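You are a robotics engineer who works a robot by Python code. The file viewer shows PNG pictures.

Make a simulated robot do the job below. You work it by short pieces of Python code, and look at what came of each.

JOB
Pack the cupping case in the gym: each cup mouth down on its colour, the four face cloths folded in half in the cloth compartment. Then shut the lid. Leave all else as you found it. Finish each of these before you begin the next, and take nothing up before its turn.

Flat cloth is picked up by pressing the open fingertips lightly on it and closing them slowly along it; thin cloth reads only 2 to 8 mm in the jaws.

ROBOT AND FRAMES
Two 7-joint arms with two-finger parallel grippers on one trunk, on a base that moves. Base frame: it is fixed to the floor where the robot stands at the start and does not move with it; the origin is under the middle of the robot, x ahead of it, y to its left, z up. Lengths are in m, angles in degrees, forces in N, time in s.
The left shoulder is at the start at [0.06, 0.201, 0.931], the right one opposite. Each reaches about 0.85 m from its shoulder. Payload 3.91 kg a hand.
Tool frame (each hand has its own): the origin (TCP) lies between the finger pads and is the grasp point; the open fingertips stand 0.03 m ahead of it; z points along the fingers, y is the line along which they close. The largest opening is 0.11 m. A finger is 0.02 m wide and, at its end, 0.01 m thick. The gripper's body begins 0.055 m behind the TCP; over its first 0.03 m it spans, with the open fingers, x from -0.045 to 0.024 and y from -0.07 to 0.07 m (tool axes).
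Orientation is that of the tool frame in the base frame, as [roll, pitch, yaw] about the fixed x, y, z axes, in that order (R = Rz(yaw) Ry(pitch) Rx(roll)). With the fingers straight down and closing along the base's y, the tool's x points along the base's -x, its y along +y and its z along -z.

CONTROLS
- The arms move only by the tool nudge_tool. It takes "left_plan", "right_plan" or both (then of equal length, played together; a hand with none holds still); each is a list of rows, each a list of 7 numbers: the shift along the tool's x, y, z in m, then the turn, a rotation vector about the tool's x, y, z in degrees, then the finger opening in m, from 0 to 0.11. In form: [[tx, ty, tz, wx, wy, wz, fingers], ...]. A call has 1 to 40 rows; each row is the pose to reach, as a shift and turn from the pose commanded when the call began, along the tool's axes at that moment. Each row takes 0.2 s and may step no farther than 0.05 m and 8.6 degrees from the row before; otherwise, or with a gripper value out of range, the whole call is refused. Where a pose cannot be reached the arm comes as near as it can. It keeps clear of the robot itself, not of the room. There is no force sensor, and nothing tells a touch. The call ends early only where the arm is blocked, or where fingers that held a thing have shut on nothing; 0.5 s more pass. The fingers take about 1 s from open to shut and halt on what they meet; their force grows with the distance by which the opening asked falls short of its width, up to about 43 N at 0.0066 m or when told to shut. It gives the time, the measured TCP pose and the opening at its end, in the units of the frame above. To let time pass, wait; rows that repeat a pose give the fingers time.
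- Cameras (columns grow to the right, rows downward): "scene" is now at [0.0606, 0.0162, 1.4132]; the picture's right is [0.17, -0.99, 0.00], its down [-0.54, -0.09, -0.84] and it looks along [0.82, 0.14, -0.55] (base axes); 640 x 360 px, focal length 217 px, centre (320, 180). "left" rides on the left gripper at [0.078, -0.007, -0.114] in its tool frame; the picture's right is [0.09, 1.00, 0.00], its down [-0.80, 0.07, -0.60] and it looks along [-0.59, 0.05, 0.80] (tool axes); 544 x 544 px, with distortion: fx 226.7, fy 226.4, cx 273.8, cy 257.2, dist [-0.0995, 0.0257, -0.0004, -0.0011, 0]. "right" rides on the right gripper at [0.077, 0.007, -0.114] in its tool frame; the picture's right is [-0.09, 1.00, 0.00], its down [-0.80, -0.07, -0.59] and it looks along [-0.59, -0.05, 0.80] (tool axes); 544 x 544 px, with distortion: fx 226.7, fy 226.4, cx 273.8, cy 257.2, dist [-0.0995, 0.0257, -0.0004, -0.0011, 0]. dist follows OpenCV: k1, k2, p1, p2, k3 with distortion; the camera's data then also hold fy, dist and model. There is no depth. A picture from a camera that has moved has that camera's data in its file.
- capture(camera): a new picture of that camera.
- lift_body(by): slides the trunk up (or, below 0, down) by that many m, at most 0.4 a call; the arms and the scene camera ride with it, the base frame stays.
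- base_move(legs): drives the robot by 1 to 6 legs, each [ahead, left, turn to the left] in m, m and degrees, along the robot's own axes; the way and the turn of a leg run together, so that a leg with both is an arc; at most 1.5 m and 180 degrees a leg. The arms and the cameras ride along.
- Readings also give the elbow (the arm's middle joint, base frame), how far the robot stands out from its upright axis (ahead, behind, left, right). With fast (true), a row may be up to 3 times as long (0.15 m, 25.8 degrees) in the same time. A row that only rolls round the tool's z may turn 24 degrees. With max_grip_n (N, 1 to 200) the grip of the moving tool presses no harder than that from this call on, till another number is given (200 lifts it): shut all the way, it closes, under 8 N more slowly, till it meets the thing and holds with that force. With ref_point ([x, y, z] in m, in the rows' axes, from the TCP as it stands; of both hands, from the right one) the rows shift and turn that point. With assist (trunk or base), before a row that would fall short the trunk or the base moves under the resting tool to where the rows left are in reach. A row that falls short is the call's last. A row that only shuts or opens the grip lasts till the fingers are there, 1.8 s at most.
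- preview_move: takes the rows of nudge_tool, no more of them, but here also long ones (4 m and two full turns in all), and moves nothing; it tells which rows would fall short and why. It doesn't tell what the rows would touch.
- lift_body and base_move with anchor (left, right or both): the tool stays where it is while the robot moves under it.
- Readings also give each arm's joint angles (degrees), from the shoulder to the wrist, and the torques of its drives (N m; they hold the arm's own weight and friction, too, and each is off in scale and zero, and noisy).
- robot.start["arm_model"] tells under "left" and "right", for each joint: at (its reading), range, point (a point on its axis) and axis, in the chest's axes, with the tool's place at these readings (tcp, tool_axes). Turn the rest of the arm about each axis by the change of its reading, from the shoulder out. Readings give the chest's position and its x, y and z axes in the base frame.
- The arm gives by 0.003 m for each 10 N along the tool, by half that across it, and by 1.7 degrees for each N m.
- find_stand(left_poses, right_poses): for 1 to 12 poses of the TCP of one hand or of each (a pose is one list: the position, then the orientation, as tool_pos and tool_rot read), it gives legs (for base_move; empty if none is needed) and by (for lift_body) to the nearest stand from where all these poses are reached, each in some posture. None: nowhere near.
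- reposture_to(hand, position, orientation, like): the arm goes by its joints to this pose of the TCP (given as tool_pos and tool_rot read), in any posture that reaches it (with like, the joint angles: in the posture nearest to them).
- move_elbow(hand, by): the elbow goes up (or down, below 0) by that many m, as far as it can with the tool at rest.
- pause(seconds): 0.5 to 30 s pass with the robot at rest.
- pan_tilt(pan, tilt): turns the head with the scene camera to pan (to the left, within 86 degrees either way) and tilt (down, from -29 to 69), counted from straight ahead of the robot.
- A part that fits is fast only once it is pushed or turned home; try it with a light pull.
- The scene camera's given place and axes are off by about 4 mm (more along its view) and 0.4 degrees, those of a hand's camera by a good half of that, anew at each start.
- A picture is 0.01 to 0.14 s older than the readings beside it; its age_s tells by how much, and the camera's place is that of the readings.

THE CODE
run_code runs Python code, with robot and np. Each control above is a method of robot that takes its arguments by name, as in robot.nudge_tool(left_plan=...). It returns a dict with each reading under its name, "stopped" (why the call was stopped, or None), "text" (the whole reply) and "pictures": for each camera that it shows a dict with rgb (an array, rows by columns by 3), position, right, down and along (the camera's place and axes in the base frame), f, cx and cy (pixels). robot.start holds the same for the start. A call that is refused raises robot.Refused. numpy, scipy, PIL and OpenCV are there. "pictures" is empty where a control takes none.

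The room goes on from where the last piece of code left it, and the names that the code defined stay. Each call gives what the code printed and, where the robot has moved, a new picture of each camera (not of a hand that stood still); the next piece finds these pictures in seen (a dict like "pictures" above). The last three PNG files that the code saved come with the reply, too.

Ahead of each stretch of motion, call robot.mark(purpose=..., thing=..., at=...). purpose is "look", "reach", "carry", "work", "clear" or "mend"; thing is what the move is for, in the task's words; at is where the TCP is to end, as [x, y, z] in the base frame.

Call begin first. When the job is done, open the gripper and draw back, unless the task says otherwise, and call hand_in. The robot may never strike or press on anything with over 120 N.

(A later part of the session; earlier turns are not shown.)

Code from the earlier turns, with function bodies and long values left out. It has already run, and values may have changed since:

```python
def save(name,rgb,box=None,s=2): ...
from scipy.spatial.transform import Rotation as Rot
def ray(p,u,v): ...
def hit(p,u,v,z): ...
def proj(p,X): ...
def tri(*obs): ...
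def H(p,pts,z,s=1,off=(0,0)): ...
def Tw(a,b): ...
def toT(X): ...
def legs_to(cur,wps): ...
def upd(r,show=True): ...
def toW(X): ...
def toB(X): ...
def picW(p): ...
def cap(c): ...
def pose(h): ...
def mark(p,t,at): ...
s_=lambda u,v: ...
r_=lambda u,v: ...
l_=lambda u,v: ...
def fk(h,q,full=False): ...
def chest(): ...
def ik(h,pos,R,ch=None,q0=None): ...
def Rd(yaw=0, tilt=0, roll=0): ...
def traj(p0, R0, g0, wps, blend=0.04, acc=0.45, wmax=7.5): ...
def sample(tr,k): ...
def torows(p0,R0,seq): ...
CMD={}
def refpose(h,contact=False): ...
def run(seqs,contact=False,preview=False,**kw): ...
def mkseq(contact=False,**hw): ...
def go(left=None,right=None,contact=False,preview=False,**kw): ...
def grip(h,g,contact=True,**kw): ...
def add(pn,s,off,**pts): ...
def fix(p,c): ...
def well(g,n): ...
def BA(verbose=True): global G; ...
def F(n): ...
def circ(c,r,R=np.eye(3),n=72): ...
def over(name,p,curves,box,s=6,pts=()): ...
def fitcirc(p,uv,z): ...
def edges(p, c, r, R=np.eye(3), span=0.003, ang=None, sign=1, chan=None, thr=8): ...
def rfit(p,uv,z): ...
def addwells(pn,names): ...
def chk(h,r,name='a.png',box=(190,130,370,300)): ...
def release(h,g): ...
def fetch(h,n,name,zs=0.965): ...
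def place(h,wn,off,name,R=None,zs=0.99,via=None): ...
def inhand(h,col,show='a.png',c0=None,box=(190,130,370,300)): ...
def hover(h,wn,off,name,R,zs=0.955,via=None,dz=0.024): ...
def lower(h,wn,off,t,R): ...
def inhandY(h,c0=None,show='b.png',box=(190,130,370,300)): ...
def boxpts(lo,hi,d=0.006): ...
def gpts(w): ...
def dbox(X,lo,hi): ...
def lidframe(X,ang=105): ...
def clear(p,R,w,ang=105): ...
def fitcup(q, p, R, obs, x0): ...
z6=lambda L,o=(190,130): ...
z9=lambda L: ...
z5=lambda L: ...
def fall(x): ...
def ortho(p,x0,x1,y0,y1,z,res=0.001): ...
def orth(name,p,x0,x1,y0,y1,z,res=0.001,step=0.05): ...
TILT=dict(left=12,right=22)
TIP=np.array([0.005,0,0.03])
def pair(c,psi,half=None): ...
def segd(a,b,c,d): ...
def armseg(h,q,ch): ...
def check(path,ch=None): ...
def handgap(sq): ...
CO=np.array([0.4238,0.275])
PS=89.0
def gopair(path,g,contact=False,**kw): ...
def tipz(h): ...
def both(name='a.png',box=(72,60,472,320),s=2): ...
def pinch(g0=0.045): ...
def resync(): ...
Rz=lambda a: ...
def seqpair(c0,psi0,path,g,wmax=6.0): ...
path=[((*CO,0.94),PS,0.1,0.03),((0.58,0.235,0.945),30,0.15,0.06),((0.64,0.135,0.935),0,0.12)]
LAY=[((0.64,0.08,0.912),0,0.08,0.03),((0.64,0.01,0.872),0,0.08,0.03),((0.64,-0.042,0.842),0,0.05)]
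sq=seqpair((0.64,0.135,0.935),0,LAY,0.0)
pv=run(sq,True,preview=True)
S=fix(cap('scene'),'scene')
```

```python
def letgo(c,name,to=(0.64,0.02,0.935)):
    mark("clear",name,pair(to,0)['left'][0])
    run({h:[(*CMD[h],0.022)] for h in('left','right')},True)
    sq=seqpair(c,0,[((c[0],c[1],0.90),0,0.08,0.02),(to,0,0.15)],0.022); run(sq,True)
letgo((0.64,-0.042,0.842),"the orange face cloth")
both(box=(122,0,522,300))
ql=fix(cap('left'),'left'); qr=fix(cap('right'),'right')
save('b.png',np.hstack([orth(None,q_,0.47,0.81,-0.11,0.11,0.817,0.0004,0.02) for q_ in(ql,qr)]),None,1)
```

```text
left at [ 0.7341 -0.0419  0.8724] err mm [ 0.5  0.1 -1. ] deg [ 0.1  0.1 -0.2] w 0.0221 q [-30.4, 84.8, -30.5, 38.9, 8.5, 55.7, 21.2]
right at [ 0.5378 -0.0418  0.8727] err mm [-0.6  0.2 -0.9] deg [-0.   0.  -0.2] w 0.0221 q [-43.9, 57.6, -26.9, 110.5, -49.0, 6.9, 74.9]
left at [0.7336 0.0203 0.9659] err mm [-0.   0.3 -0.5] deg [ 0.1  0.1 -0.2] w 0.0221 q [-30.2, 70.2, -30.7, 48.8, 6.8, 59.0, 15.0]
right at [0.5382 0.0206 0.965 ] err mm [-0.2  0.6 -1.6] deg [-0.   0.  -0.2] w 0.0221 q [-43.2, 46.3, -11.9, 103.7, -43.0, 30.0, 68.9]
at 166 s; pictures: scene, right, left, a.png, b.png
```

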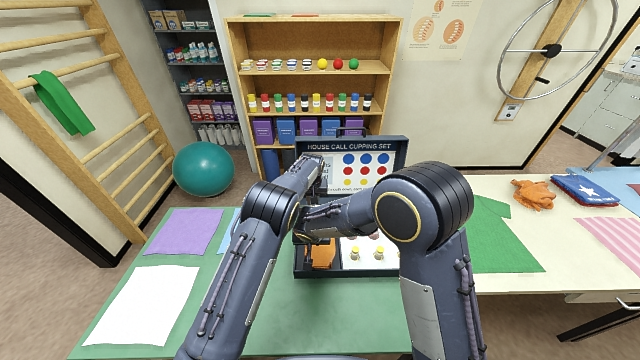

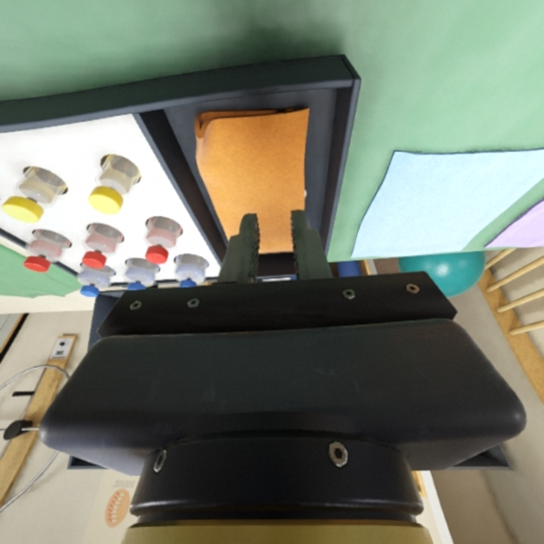

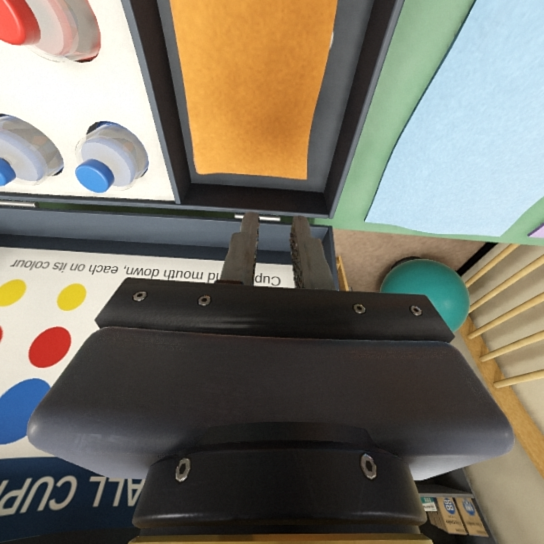

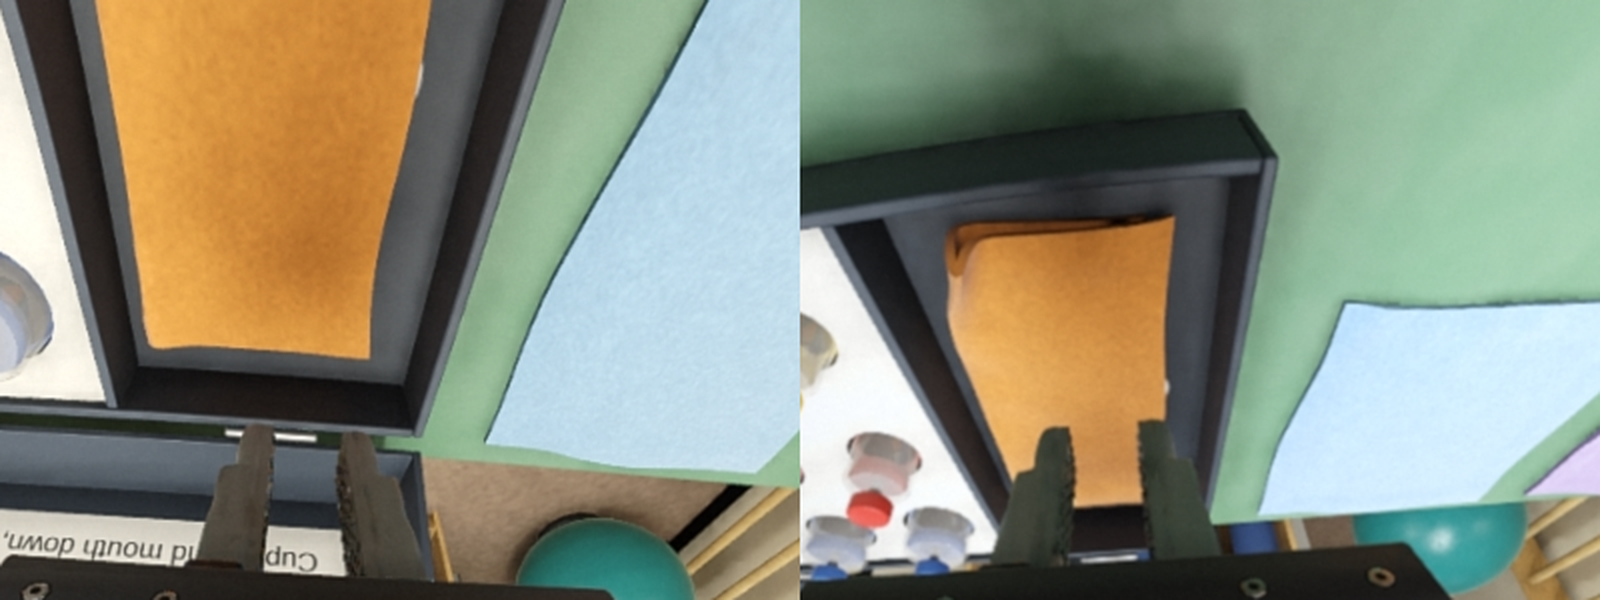

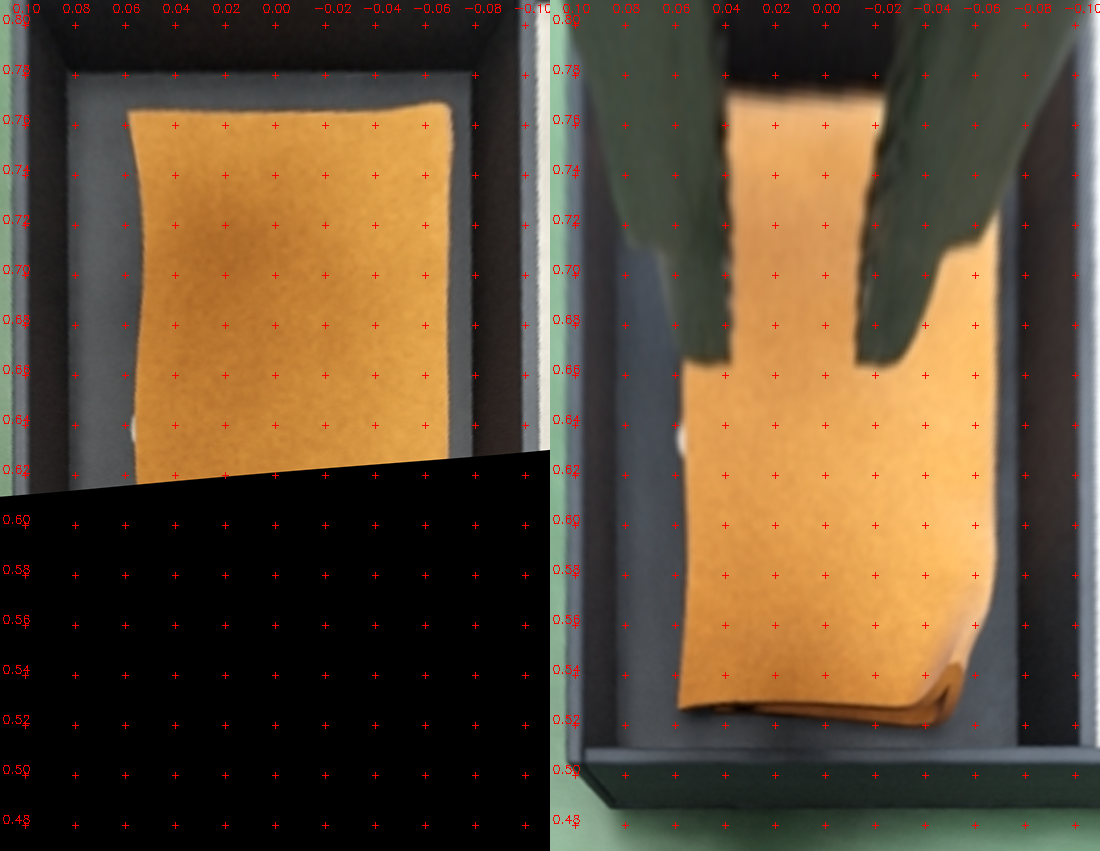

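```python
save('a.png',qr['rgb'],(180,85,330,175),10)
for u,v in[(309,108.5),(291,109),(198,113)]: print(hit(qr,u,v,0.817),hit(qr,u,v,0.812))
print('floor',tri((ql,191+0*0,181),(qr,0,0)) if 0 else '')
```

```text
[0.527  0.0587 0.817 ] [0.5292 0.0593 0.812 ]
[0.526  0.0417 0.817 ] [0.5282 0.042  0.812 ]
[ 0.5198 -0.0459  0.817 ] [ 0.5219 -0.0475  0.812 ]
floor
at 166 s; pictures: a.png
```

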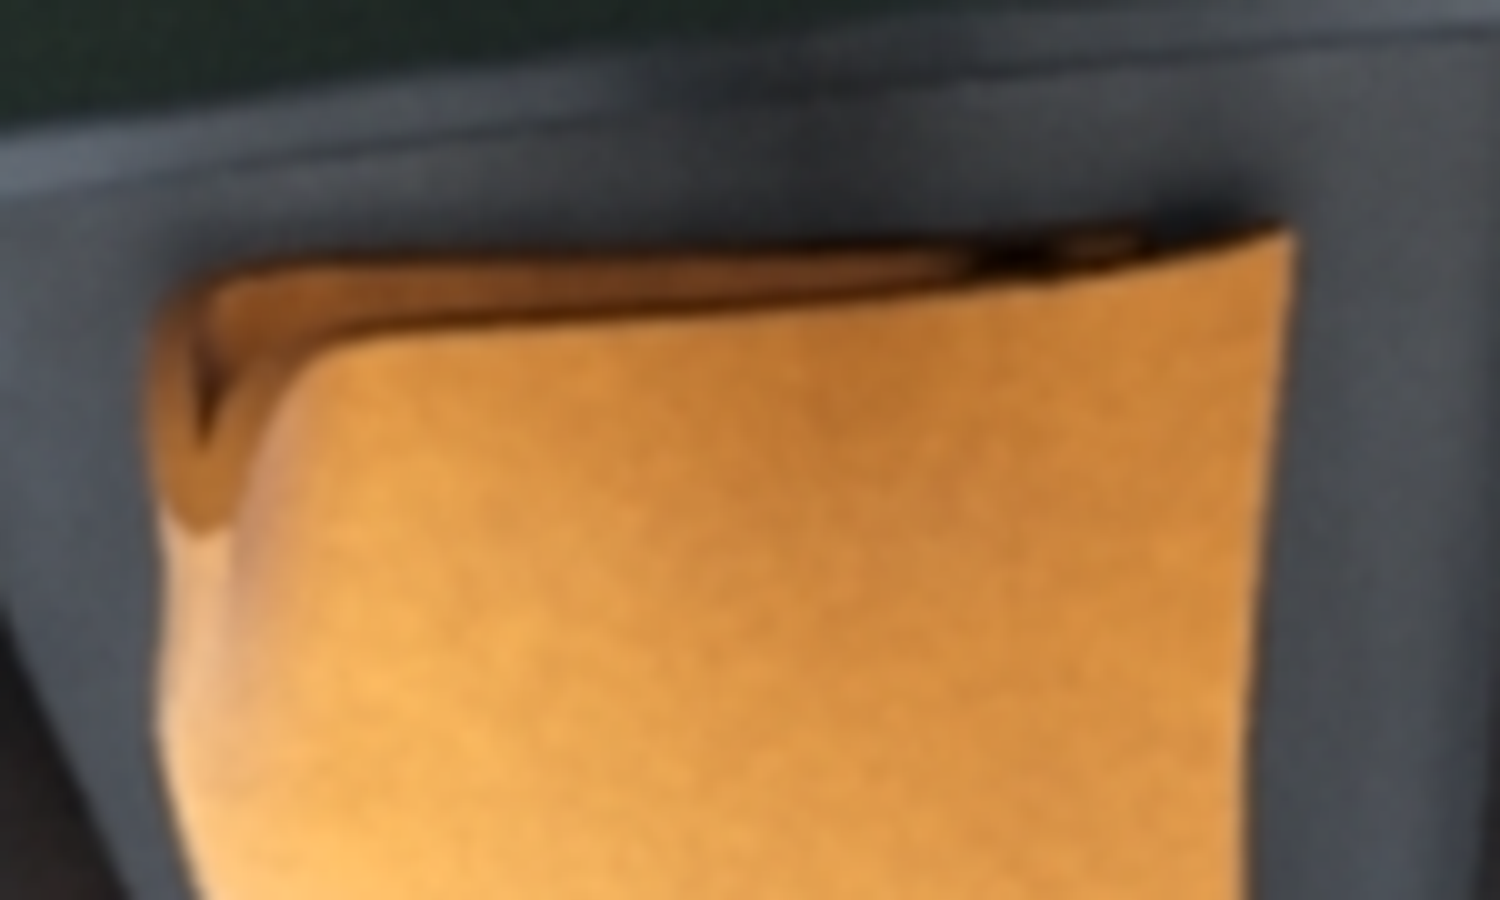

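```python
def one(h,tip,psi=0):
    R=Rd(psi,TILT[h]); p=np.array(tip,float)-R@TIP; p[2]=tip[2]-(R@np.array([0.01,0,0.03]))[2]; return p,R
mark("work","the orange face cloth",one('right',(0.537,-0.046,0.826))[0])
go(right=[(*one('right',(0.537,-0.005,0.835)),0.022,0.12,0.012),(*one('right',(0.537,-0.046,0.826)),0.022,0.05,0.003),(*one('right',(0.540,-0.04,0.88)),0.022,0.1,0.02),(*one('right',(0.545,0.02,0.935)),0.022,0.15)])
qr=fix(cap('right'),'right'); save('a.png',qr['rgb'],(150,60,380,280),5)
```

```text
right at [0.5381 0.0192 0.9673] err mm [-0.3 -0.8  0.7] deg [-0.   0.1  0.3] w 0.0221 q [-41.8, 45.6, -10.1, 103.8, -44.4, 30.8, 69.1]
at 170 s; pictures: scene, a.png
```

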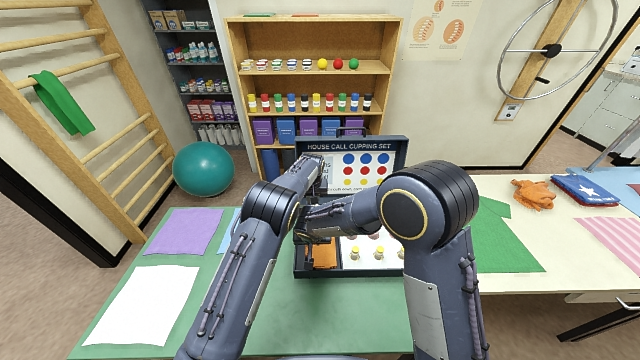

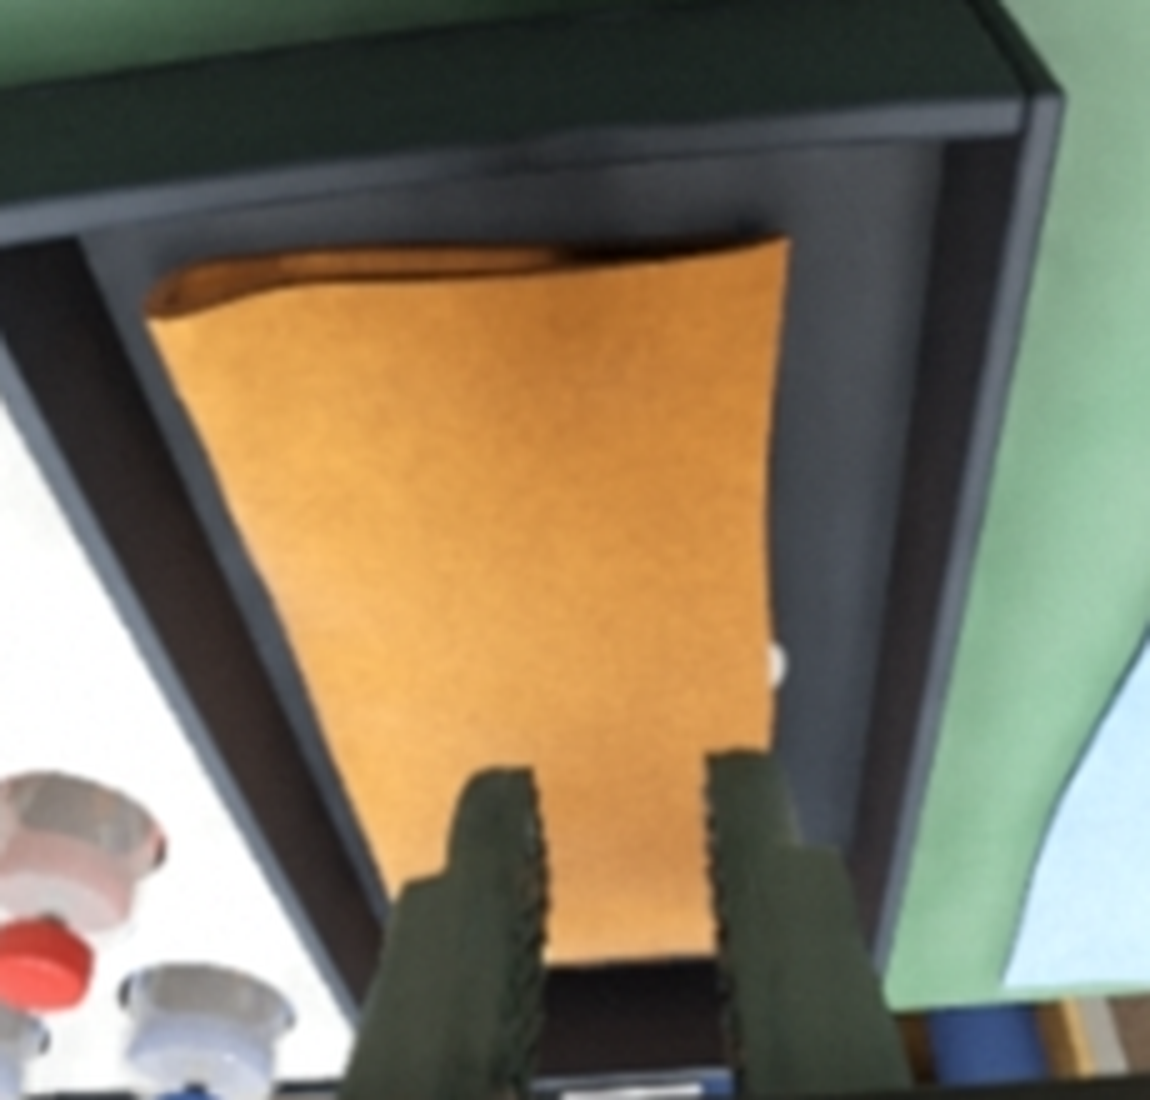

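```python
S=fix(cap('scene'),'scene')
a=orth(None,F('L11'),0.55,0.87,0.12,0.44,0.805,0.0005,0.02); b=orth(None,F('S6'),0.55,0.87,0.12,0.74,0.805,0.0005,0.02)
save('a.png',a,None,1); save('b.png',b,None,1)
ch=(np.array([0.068,0.06,1.109]),np.eye(3))
check([((0.707,0.275,0.802),89),((0.70,0.275,0.94),89),((0.64,0.135,0.935),0),((0.64,-0.038,0.866),0),((0.64,-0.038,0.91),0)],ch)
```

```text
[0.707 0.275 0.802] 89 L [  3.  72. -14.  50. -23.  57.  94.] 0.0 R [-15.  92.  17.  28. -17.  60. -66.] 0.0 arms 0.202 hands 0.052 lid 0.1694
[0.7   0.275 0.94 ] 89 L [ -2.  57. -13.  53. -22.  69.  92.] 0.0 R [-18.  77.  17.  35. -16.  68. -61.] 0.0 arms 0.207 hands 0.052 lid 0.1938
[0.64  0.135 0.935] 0 L [-11.  64.   7.  53. -33.  60.  28.] 0.0 R [-69.  61. -43.  96.  15.  30.  28.] 0.0 arms 0.123 hands 0.052 lid 0.0655
[ 0.64  -0.038  0.866] 0 L [-25.  90.   7.  22. -33.  69.  35.] 0.0 R [-43.  52. -34. 115.   5.   5.  14.] 0.0 arms 0.130 hands 0.052 lid 0.0445
[ 0.64  -0.038  0.91 ] 0 L [-26.  87.   8.  21. -32.  73.  34.] 0.0 R [-48.  46. -39. 115.   4.  12.  14.] 0.0 arms 0.127 hands 0.052 lid 0.0559
at 170 s; pictures: a.png, b.png
```

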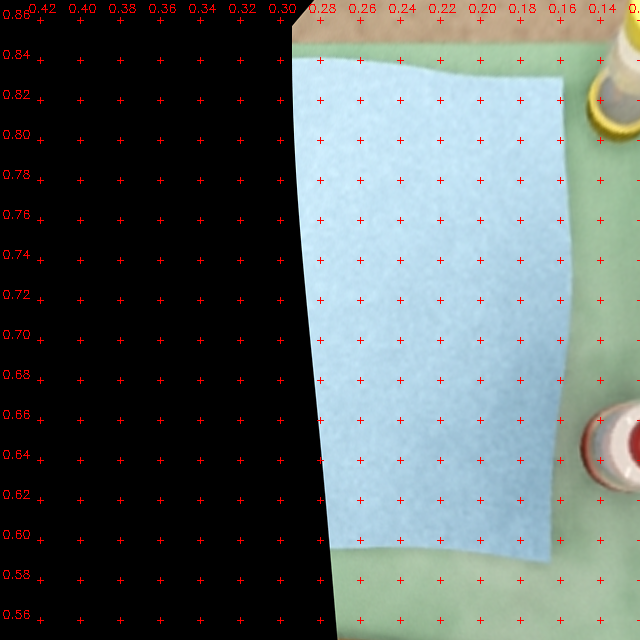

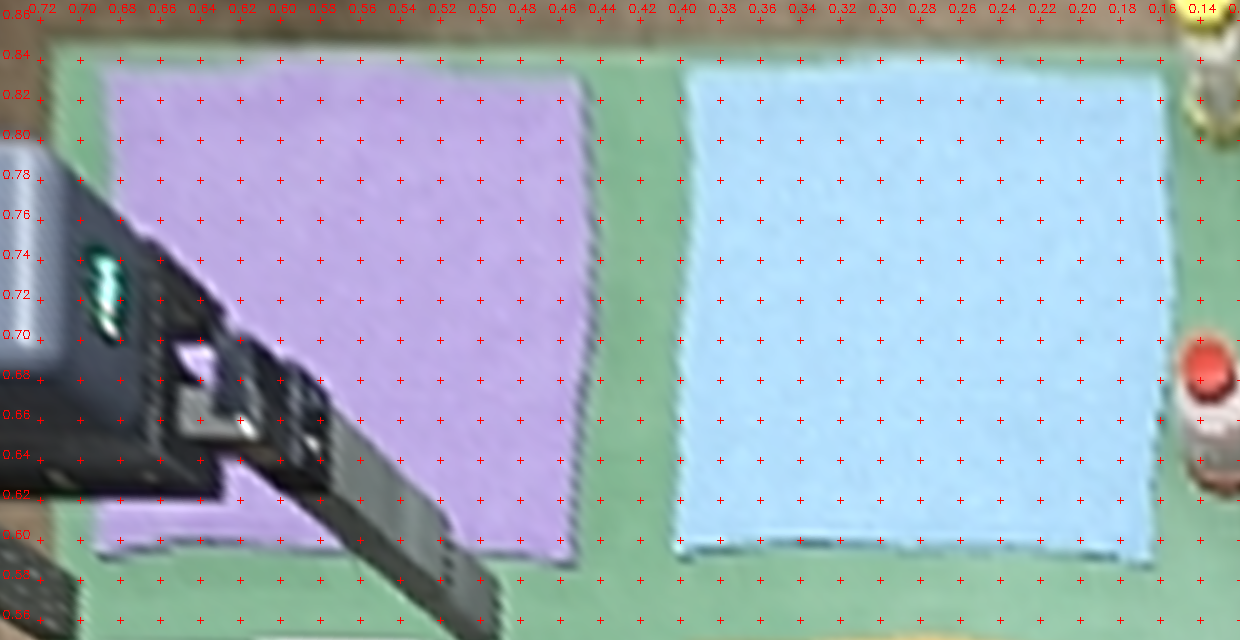

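```python
def base_to(x,y,hd=0.0):
    cp,cR=chest(); h=np.degrees(np.arctan2(cR[1,0],cR[0,0]))
    lg=legs_to((cp[0],cp[1],h),[(x,y,hd)]); r=upd(robot.base_move(legs=lg)); cp,cR=chest()
    print('base',cp,np.degrees(np.arctan2(cR[1,0],cR[0,0])).round(2),r['stopped']); resync()
def pairnow():
    t={h:pose(h)[0]+pose(h)[1]@TIP for h in('left','right')}; d=t['left']-t['right']
    c=(t['left']+t['right'])/2; c[2]=(tipz('left')[2]+tipz('right')[2])/2
    return c,np.degrees(np.arctan2(d[1],d[0])),np.linalg.norm(d[:2])/2
def ramp(sq,g0,g1,n=6):
    return {h:[(a,b,g0+(g1-g0)*min(1,(i+1)/n)) for i,(a,b,_) in enumerate(s)] for h,s in sq.items()}
def minclear(sq):
    cl=[clear(a,b,max(g,0.005)) for h in sq for a,b,g in sq[h]]; return {k:float(min(x[k] for x in cl)) for k in cl[0]}
CB=np.array([0.7075,0.277])
mark("reach","the blue face cloth",pair((*CB,0.802),PS)['left'][0])
base_to(0.068,0.06)
c,psi,hf=pairnow(); print(c,psi,hf)
sq=ramp(seqpair(c,psi,[((0.67,0.22,0.935),45,0.2,0.05),((*CB,0.89),PS,0.2,0.02),((*CB,0.825),PS,0.12,0),((*CB,0.812),PS,0.06,0),((*CB,0.8015),PS,0.03)],0.045,wmax=7),0.022,0.045)
print(minclear(sq)); pv=run(sq,preview=True); print(pv); assert 'every row' in pv
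run(sq); print(tipz('left'),tipz('right')); both()
```

```text
base [0.0677 0.0606 1.1083] 0.04 None
[0.6376 0.0827 0.9352] 0.739647578464582 0.09507738365767074
{'case': 0.025, 'lid': 0.0326, 'table': -0.0015}
every row is in reach
left at [0.71   0.3707 0.8348] err mm [0.8 0.1 1.9] deg [ 0.1  0.1 -0.2] w 0.0451 q [-9.7, 78.5, -49.7, 50.0, 19.5, 56.7, 75.5]
right at [0.7067 0.1754 0.835 ] err mm [ 0.9 -0.   1.9] deg [-0.  -0.1 -0.2] w 0.0449 q [-10.7, 93.4, 35.3, 28.7, -38.5, 62.1, -61.0]
[0.7099 0.3672 0.8034] [0.7068 0.1774 0.8034]
at 176 s; pictures: scene, right, left, a.png
```

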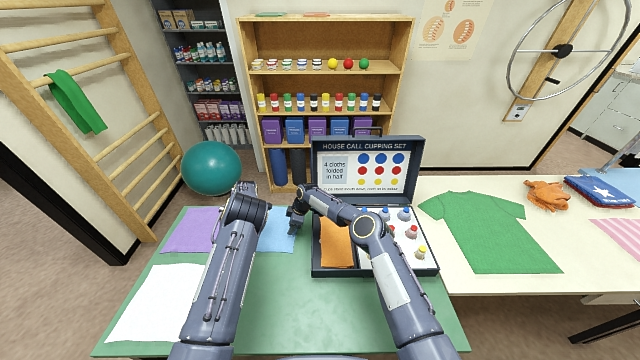

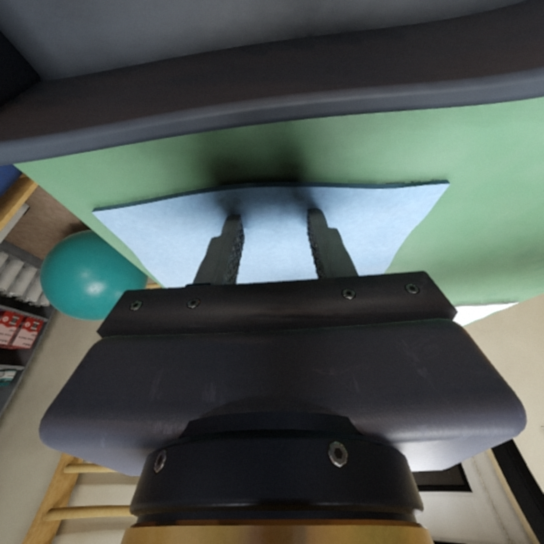

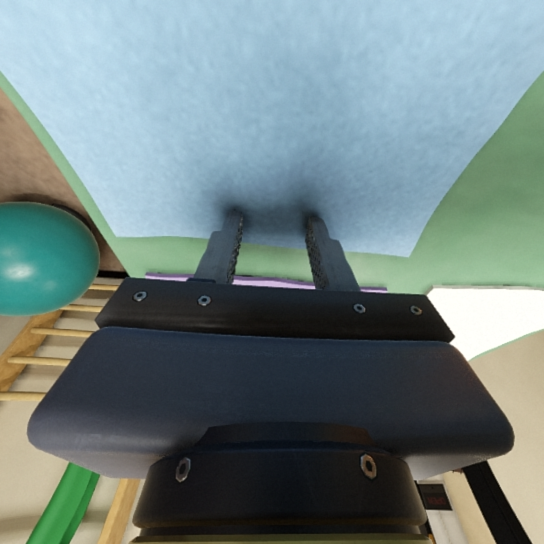

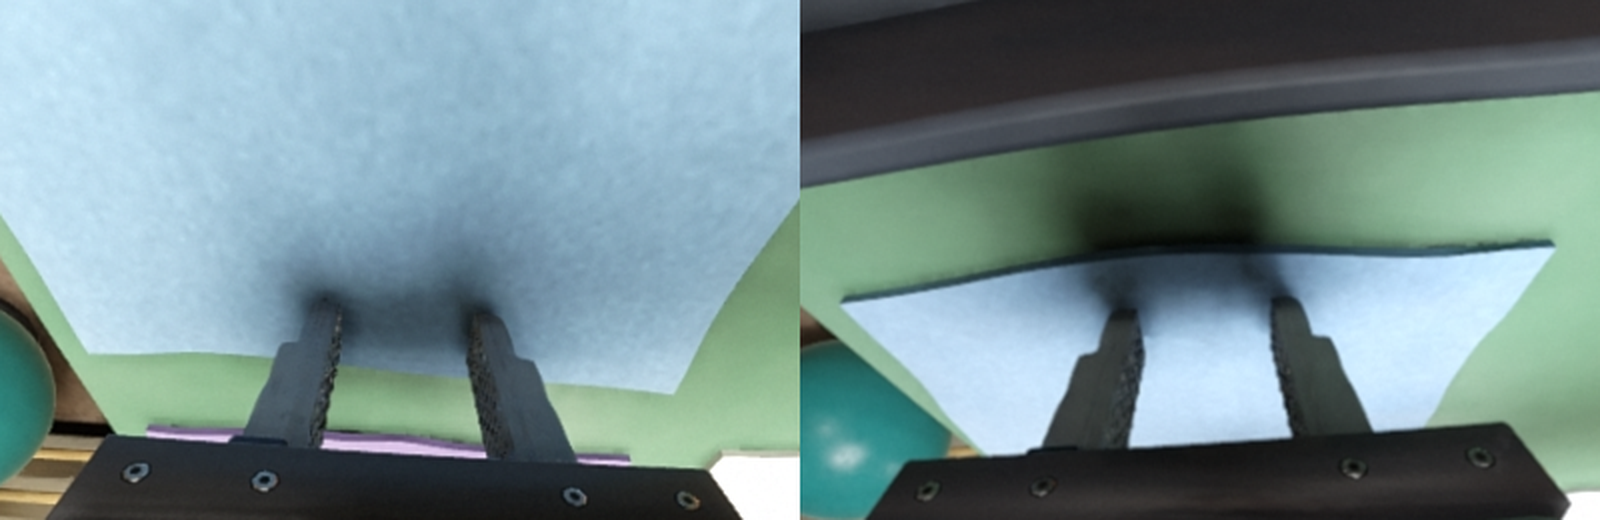

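```python
def pinch():
    r=run({h:[(*CMD[h],g) for g in (0.037,0.029,0.021,0.0)] for h in('left','right')},True)
    if r['stopped']:
        resync(); run({h:[(CMD[h][0]-[0,0,0.001],CMD[h][1],0.0)]*4 for h in('left','right')},True)
mark("work","the blue face cloth",pose('left')[0])
pinch(); both()
```

```text
left at [0.71   0.3706 0.8347] err mm [ 0.9 -0.   1.8] deg [-0.  -0.3 -0.2] w 0.0043 q [-9.7, 78.4, -49.5, 50.4, 19.5, 56.1, 75.5]
right at [0.7071 0.1757 0.835 ] err mm [1.3 0.3 1.9] deg [-0.  -0.2  0.2] w 0.0038 q [-10.7, 93.5, 35.3, 28.4, -38.4, 62.3, -61.5]
at 179 s; pictures: scene, right, left, a.png
```

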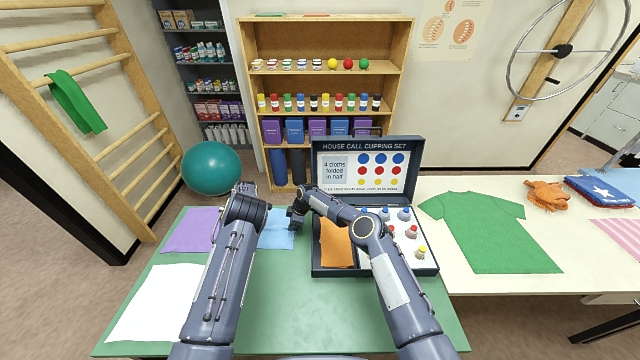

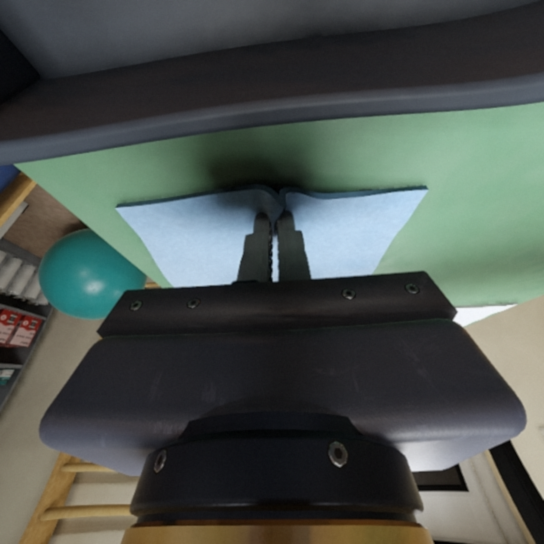

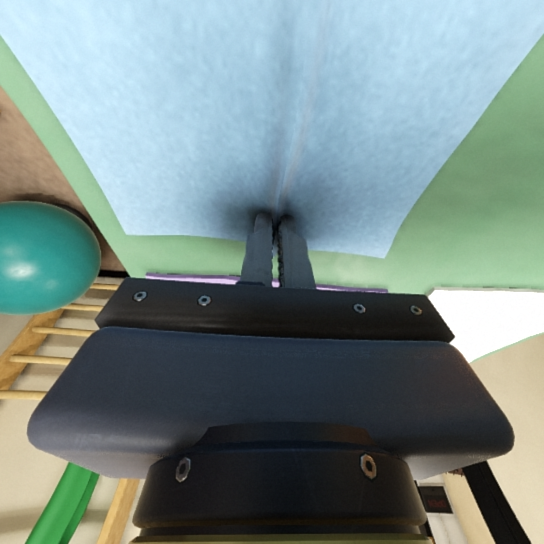

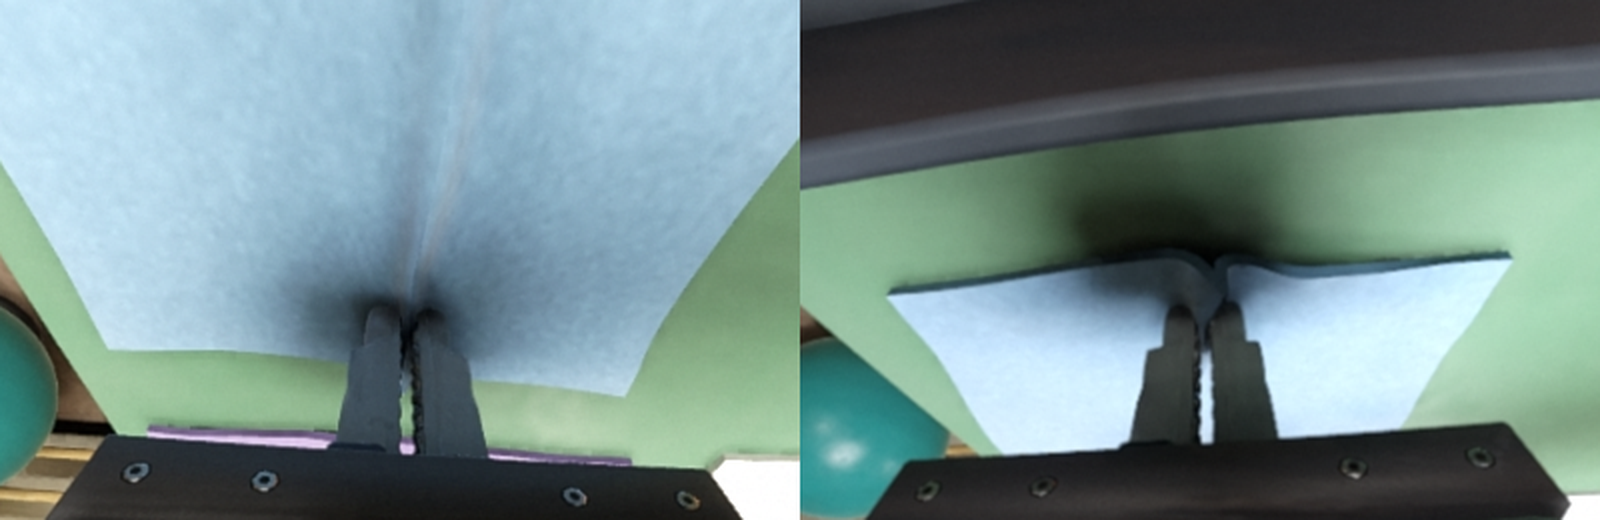

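```python
ql=fix(cap('left'),'left'); qr=fix(cap('right'),'right')
print('left: far,near',hit(ql,125.5,234.5,0.805)[0]-tipz('left')[0],tipz('left')[0]-hit(ql,385.5,258.5,0.805)[0])
print('right: far,near',hit(qr,116,207.5,0.805)[0]-tipz('right')[0],tipz('right')[0]-hit(qr,428,190,0.805)[0])
path=[((0.70,0.277,0.945),PS,0.1,0.03),((0.665,0.235,0.95),40,0.15,0.05),((0.64,0.135,0.94),0,0.12)]
sq=seqpair((*CB,0.8015),PS,path,0.0); print(minclear(sq)); pv=run(sq,True,preview=True); print(pv)
assert 'every row' in pv
mark("carry","the blue face cloth",pair((0.64,-0.038,0.866),0)['left'][0])
run(sq,True); both(box=(122,0,522,300))
```

```text
left: far,near 0.11711853551166373 0.09499814283353503
right: far,near 0.104343264878764 0.10137444885957736
{'case': 0.0366, 'lid': 0.0355, 'table': 0.01}
every row is in reach
left at [0.7342 0.1347 0.9714] err mm [ 0.5 -0.3 -0. ] deg [-0.   0.2 -0. ] w 0.0043 q [-26.3, 65.8, -29.5, 52.9, 5.3, 57.3, 10.2]
right at [0.5386 0.135  0.9712] err mm [ 0.2  0.  -0.4] deg [ 0.   0.2 -0.1] w 0.0036 q [-43.6, 50.5, -5.4, 95.6, -43.7, 37.4, 72.6]
at 185 s; pictures: scene, right, left, a.png
```

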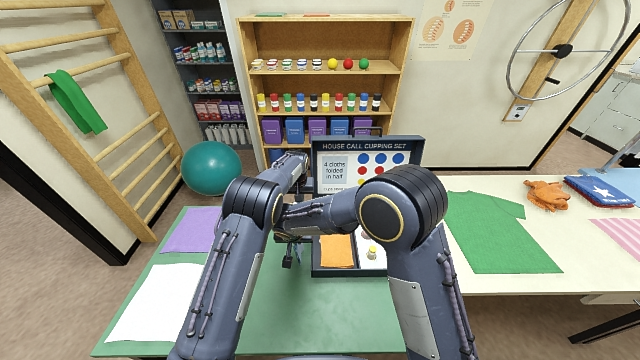

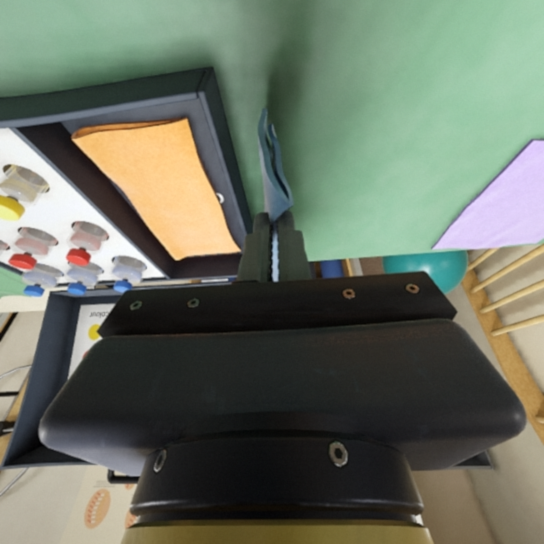

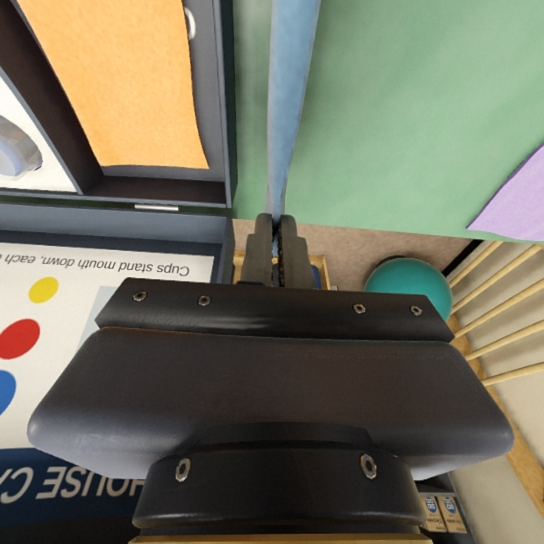

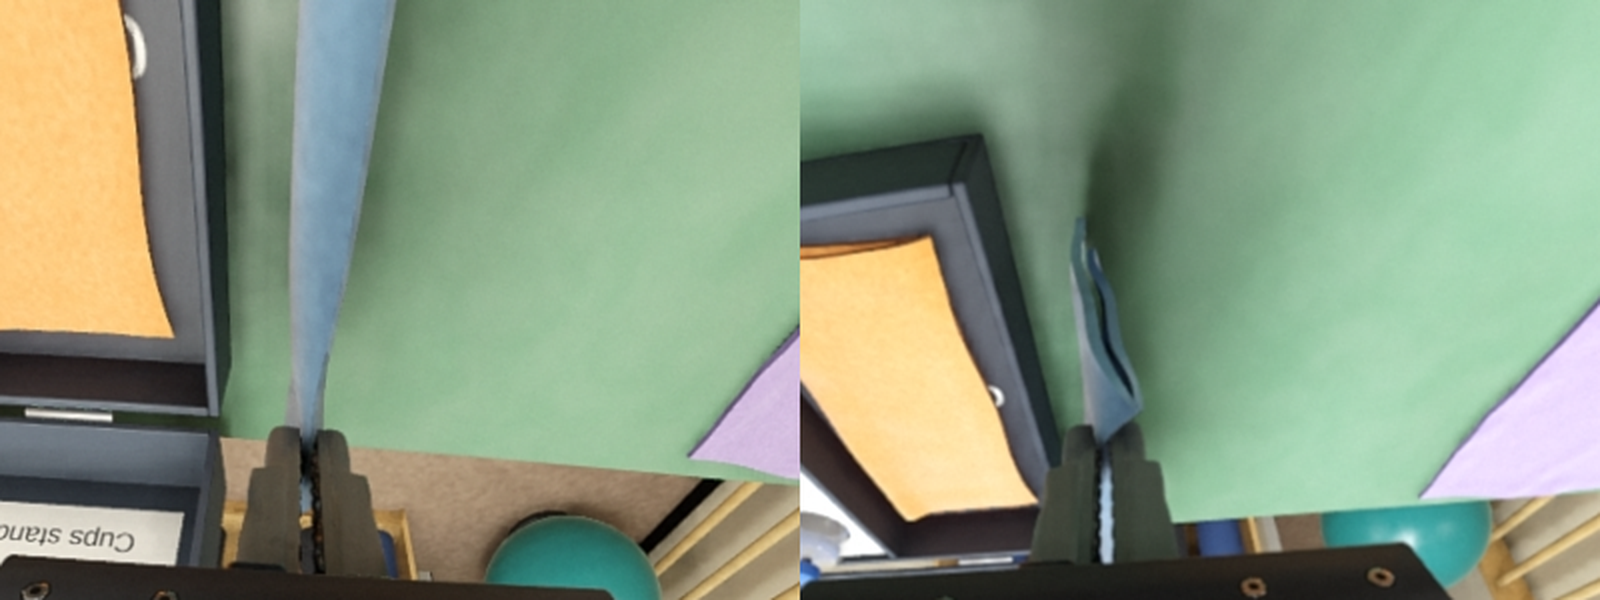

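```python
END=(0.64,-0.043,0.860)
LAY=[((0.64,0.08,0.917),0,0.09,0.03),((0.64,0.01,0.88),0,0.09,0.03),(END,0,0.06)]
sq=seqpair((0.64,0.135,0.94),0,LAY,0.0); pv=run(sq,True,preview=True); print(pv)
assert 'every row' in pv
run(sq,True); both(box=(122,0,522,300))
```

```text
every row is in reach
left at [ 0.7335 -0.0433  0.891 ] err mm [-0.1 -0.3 -0.4] deg [0.1 0.2 0. ] w 0.0043 q [-31.0, 92.7, -28.7, 19.2, 5.8, 68.2, 28.1]
right at [ 0.5389 -0.0436  0.8919] err mm [ 0.5 -0.6  0.3] deg [ 0.1  0.2 -0.1] w 0.0036 q [-34.8, 49.1, -25.7, 115.0, -60.2, 7.0, 75.2]
at 190 s; pictures: scene, right, left, a.png
```

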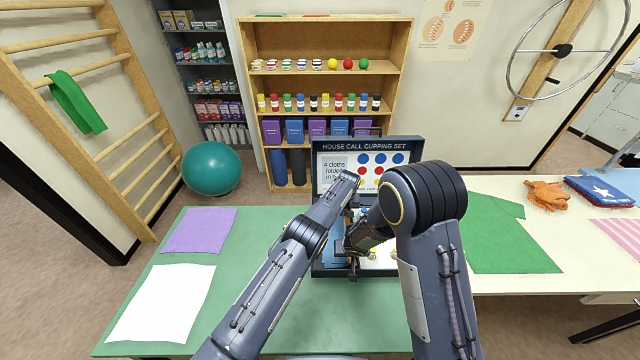

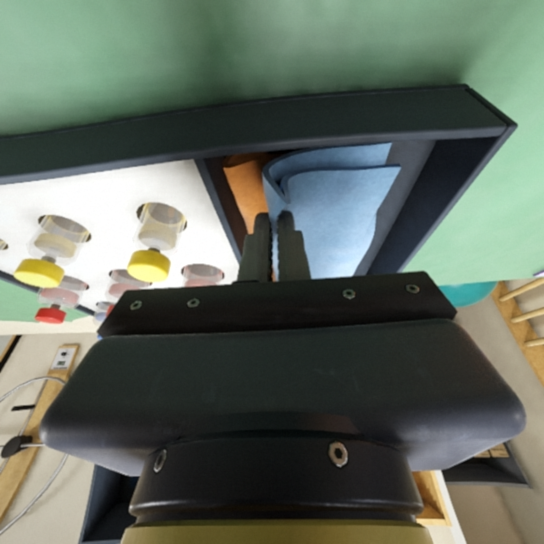

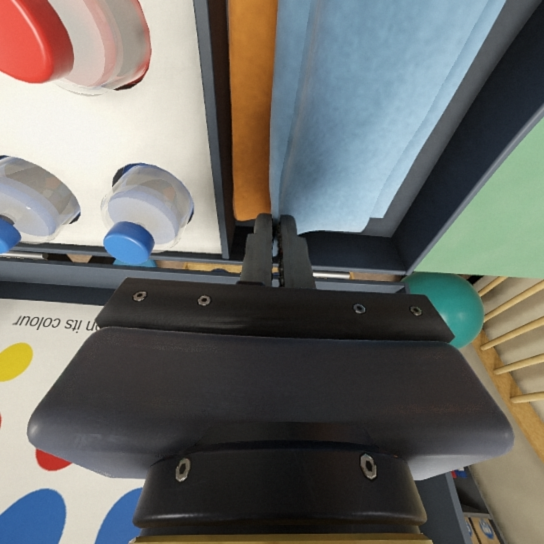

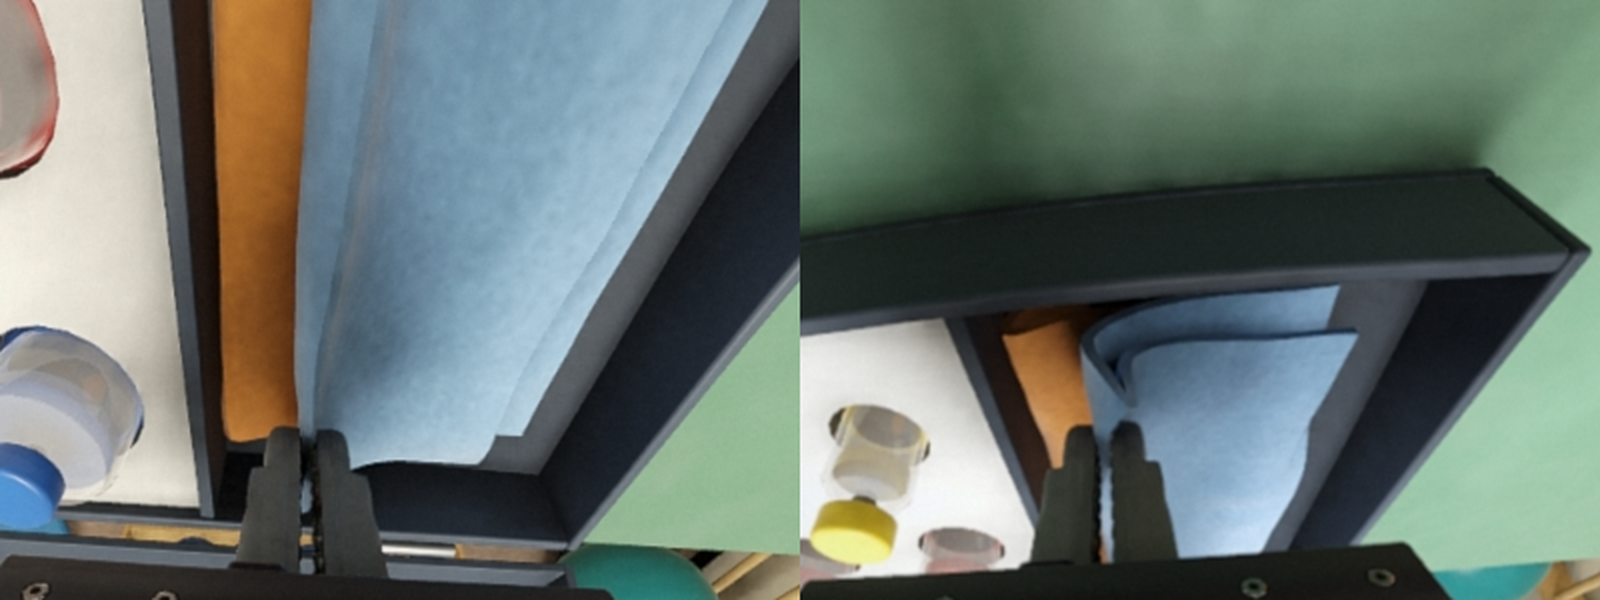

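```python
def letgo(c,name,to=(0.64,0.02,0.935),sweep=0.017):
    mark("clear",name,pair(to,0)['left'][0])
    run({h:[(*CMD[h],0.02)] for h in('left','right')},True)
    sq=seqpair(c,0,[((c[0],c[1]-sweep,c[2]+0.002),0,0.04,0.004),((c[0],c[1]-sweep+0.005,0.905),0,0.1,0.02),(to,0,0.15)],0.02)
    pv=run(sq,True,preview=True); print(pv)
    if 'every row' not in pv: sq=seqpair(c,0,[((c[0],c[1]-0.006,c[2]+0.002),0,0.04,0.003),((c[0],c[1],0.905),0,0.1,0.02),(to,0,0.15)],0.02)
    run(sq,True)
def stackview(z):
    both(box=(122,0,522,300))
    ql=fix(cap('left'),'left'); qr=fix(cap('right'),'right')
    save('b.png',np.hstack([orth(None,q_,0.47,0.81,-0.11,0.11,z,0.0004,0.02) for q_ in(ql,qr)]),None,1)
letgo(END,"the blue face cloth"); stackview(0.826)
```

```text
left at [ 0.7341 -0.0433  0.891 ] err mm [ 0.5 -0.3 -0.4] deg [0.1 0.2 0. ] w 0.0203 q [-30.8, 93.0, -28.7, 18.4, 5.7, 68.7, 28.1]
right at [ 0.5383 -0.0437  0.8921] err mm [-0.1 -0.7  0.5] deg [ 0.2 -0.  -0. ] w 0.0198 q [-35.4, 49.2, -26.5, 115.3, -60.4, 6.4, 75.7]
every row is in reach
left at [0.7337 0.02   0.9661] err mm [ 0.1 -0.  -0.3] deg [-0.   0.2 -0. ] w 0.0203 q [-32.6, 77.1, -30.5, 37.1, 7.2, 65.5, 20.8]
right at [0.5383 0.0197 0.9662] err mm [-0.1 -0.3 -0.4] deg [ 0.1 -0.  -0.1] w 0.0198 q [-34.2, 40.1, -9.5, 110.0, -50.5, 27.6, 68.5]
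at 193 s; pictures: scene, right, left, a.png, b.png
```

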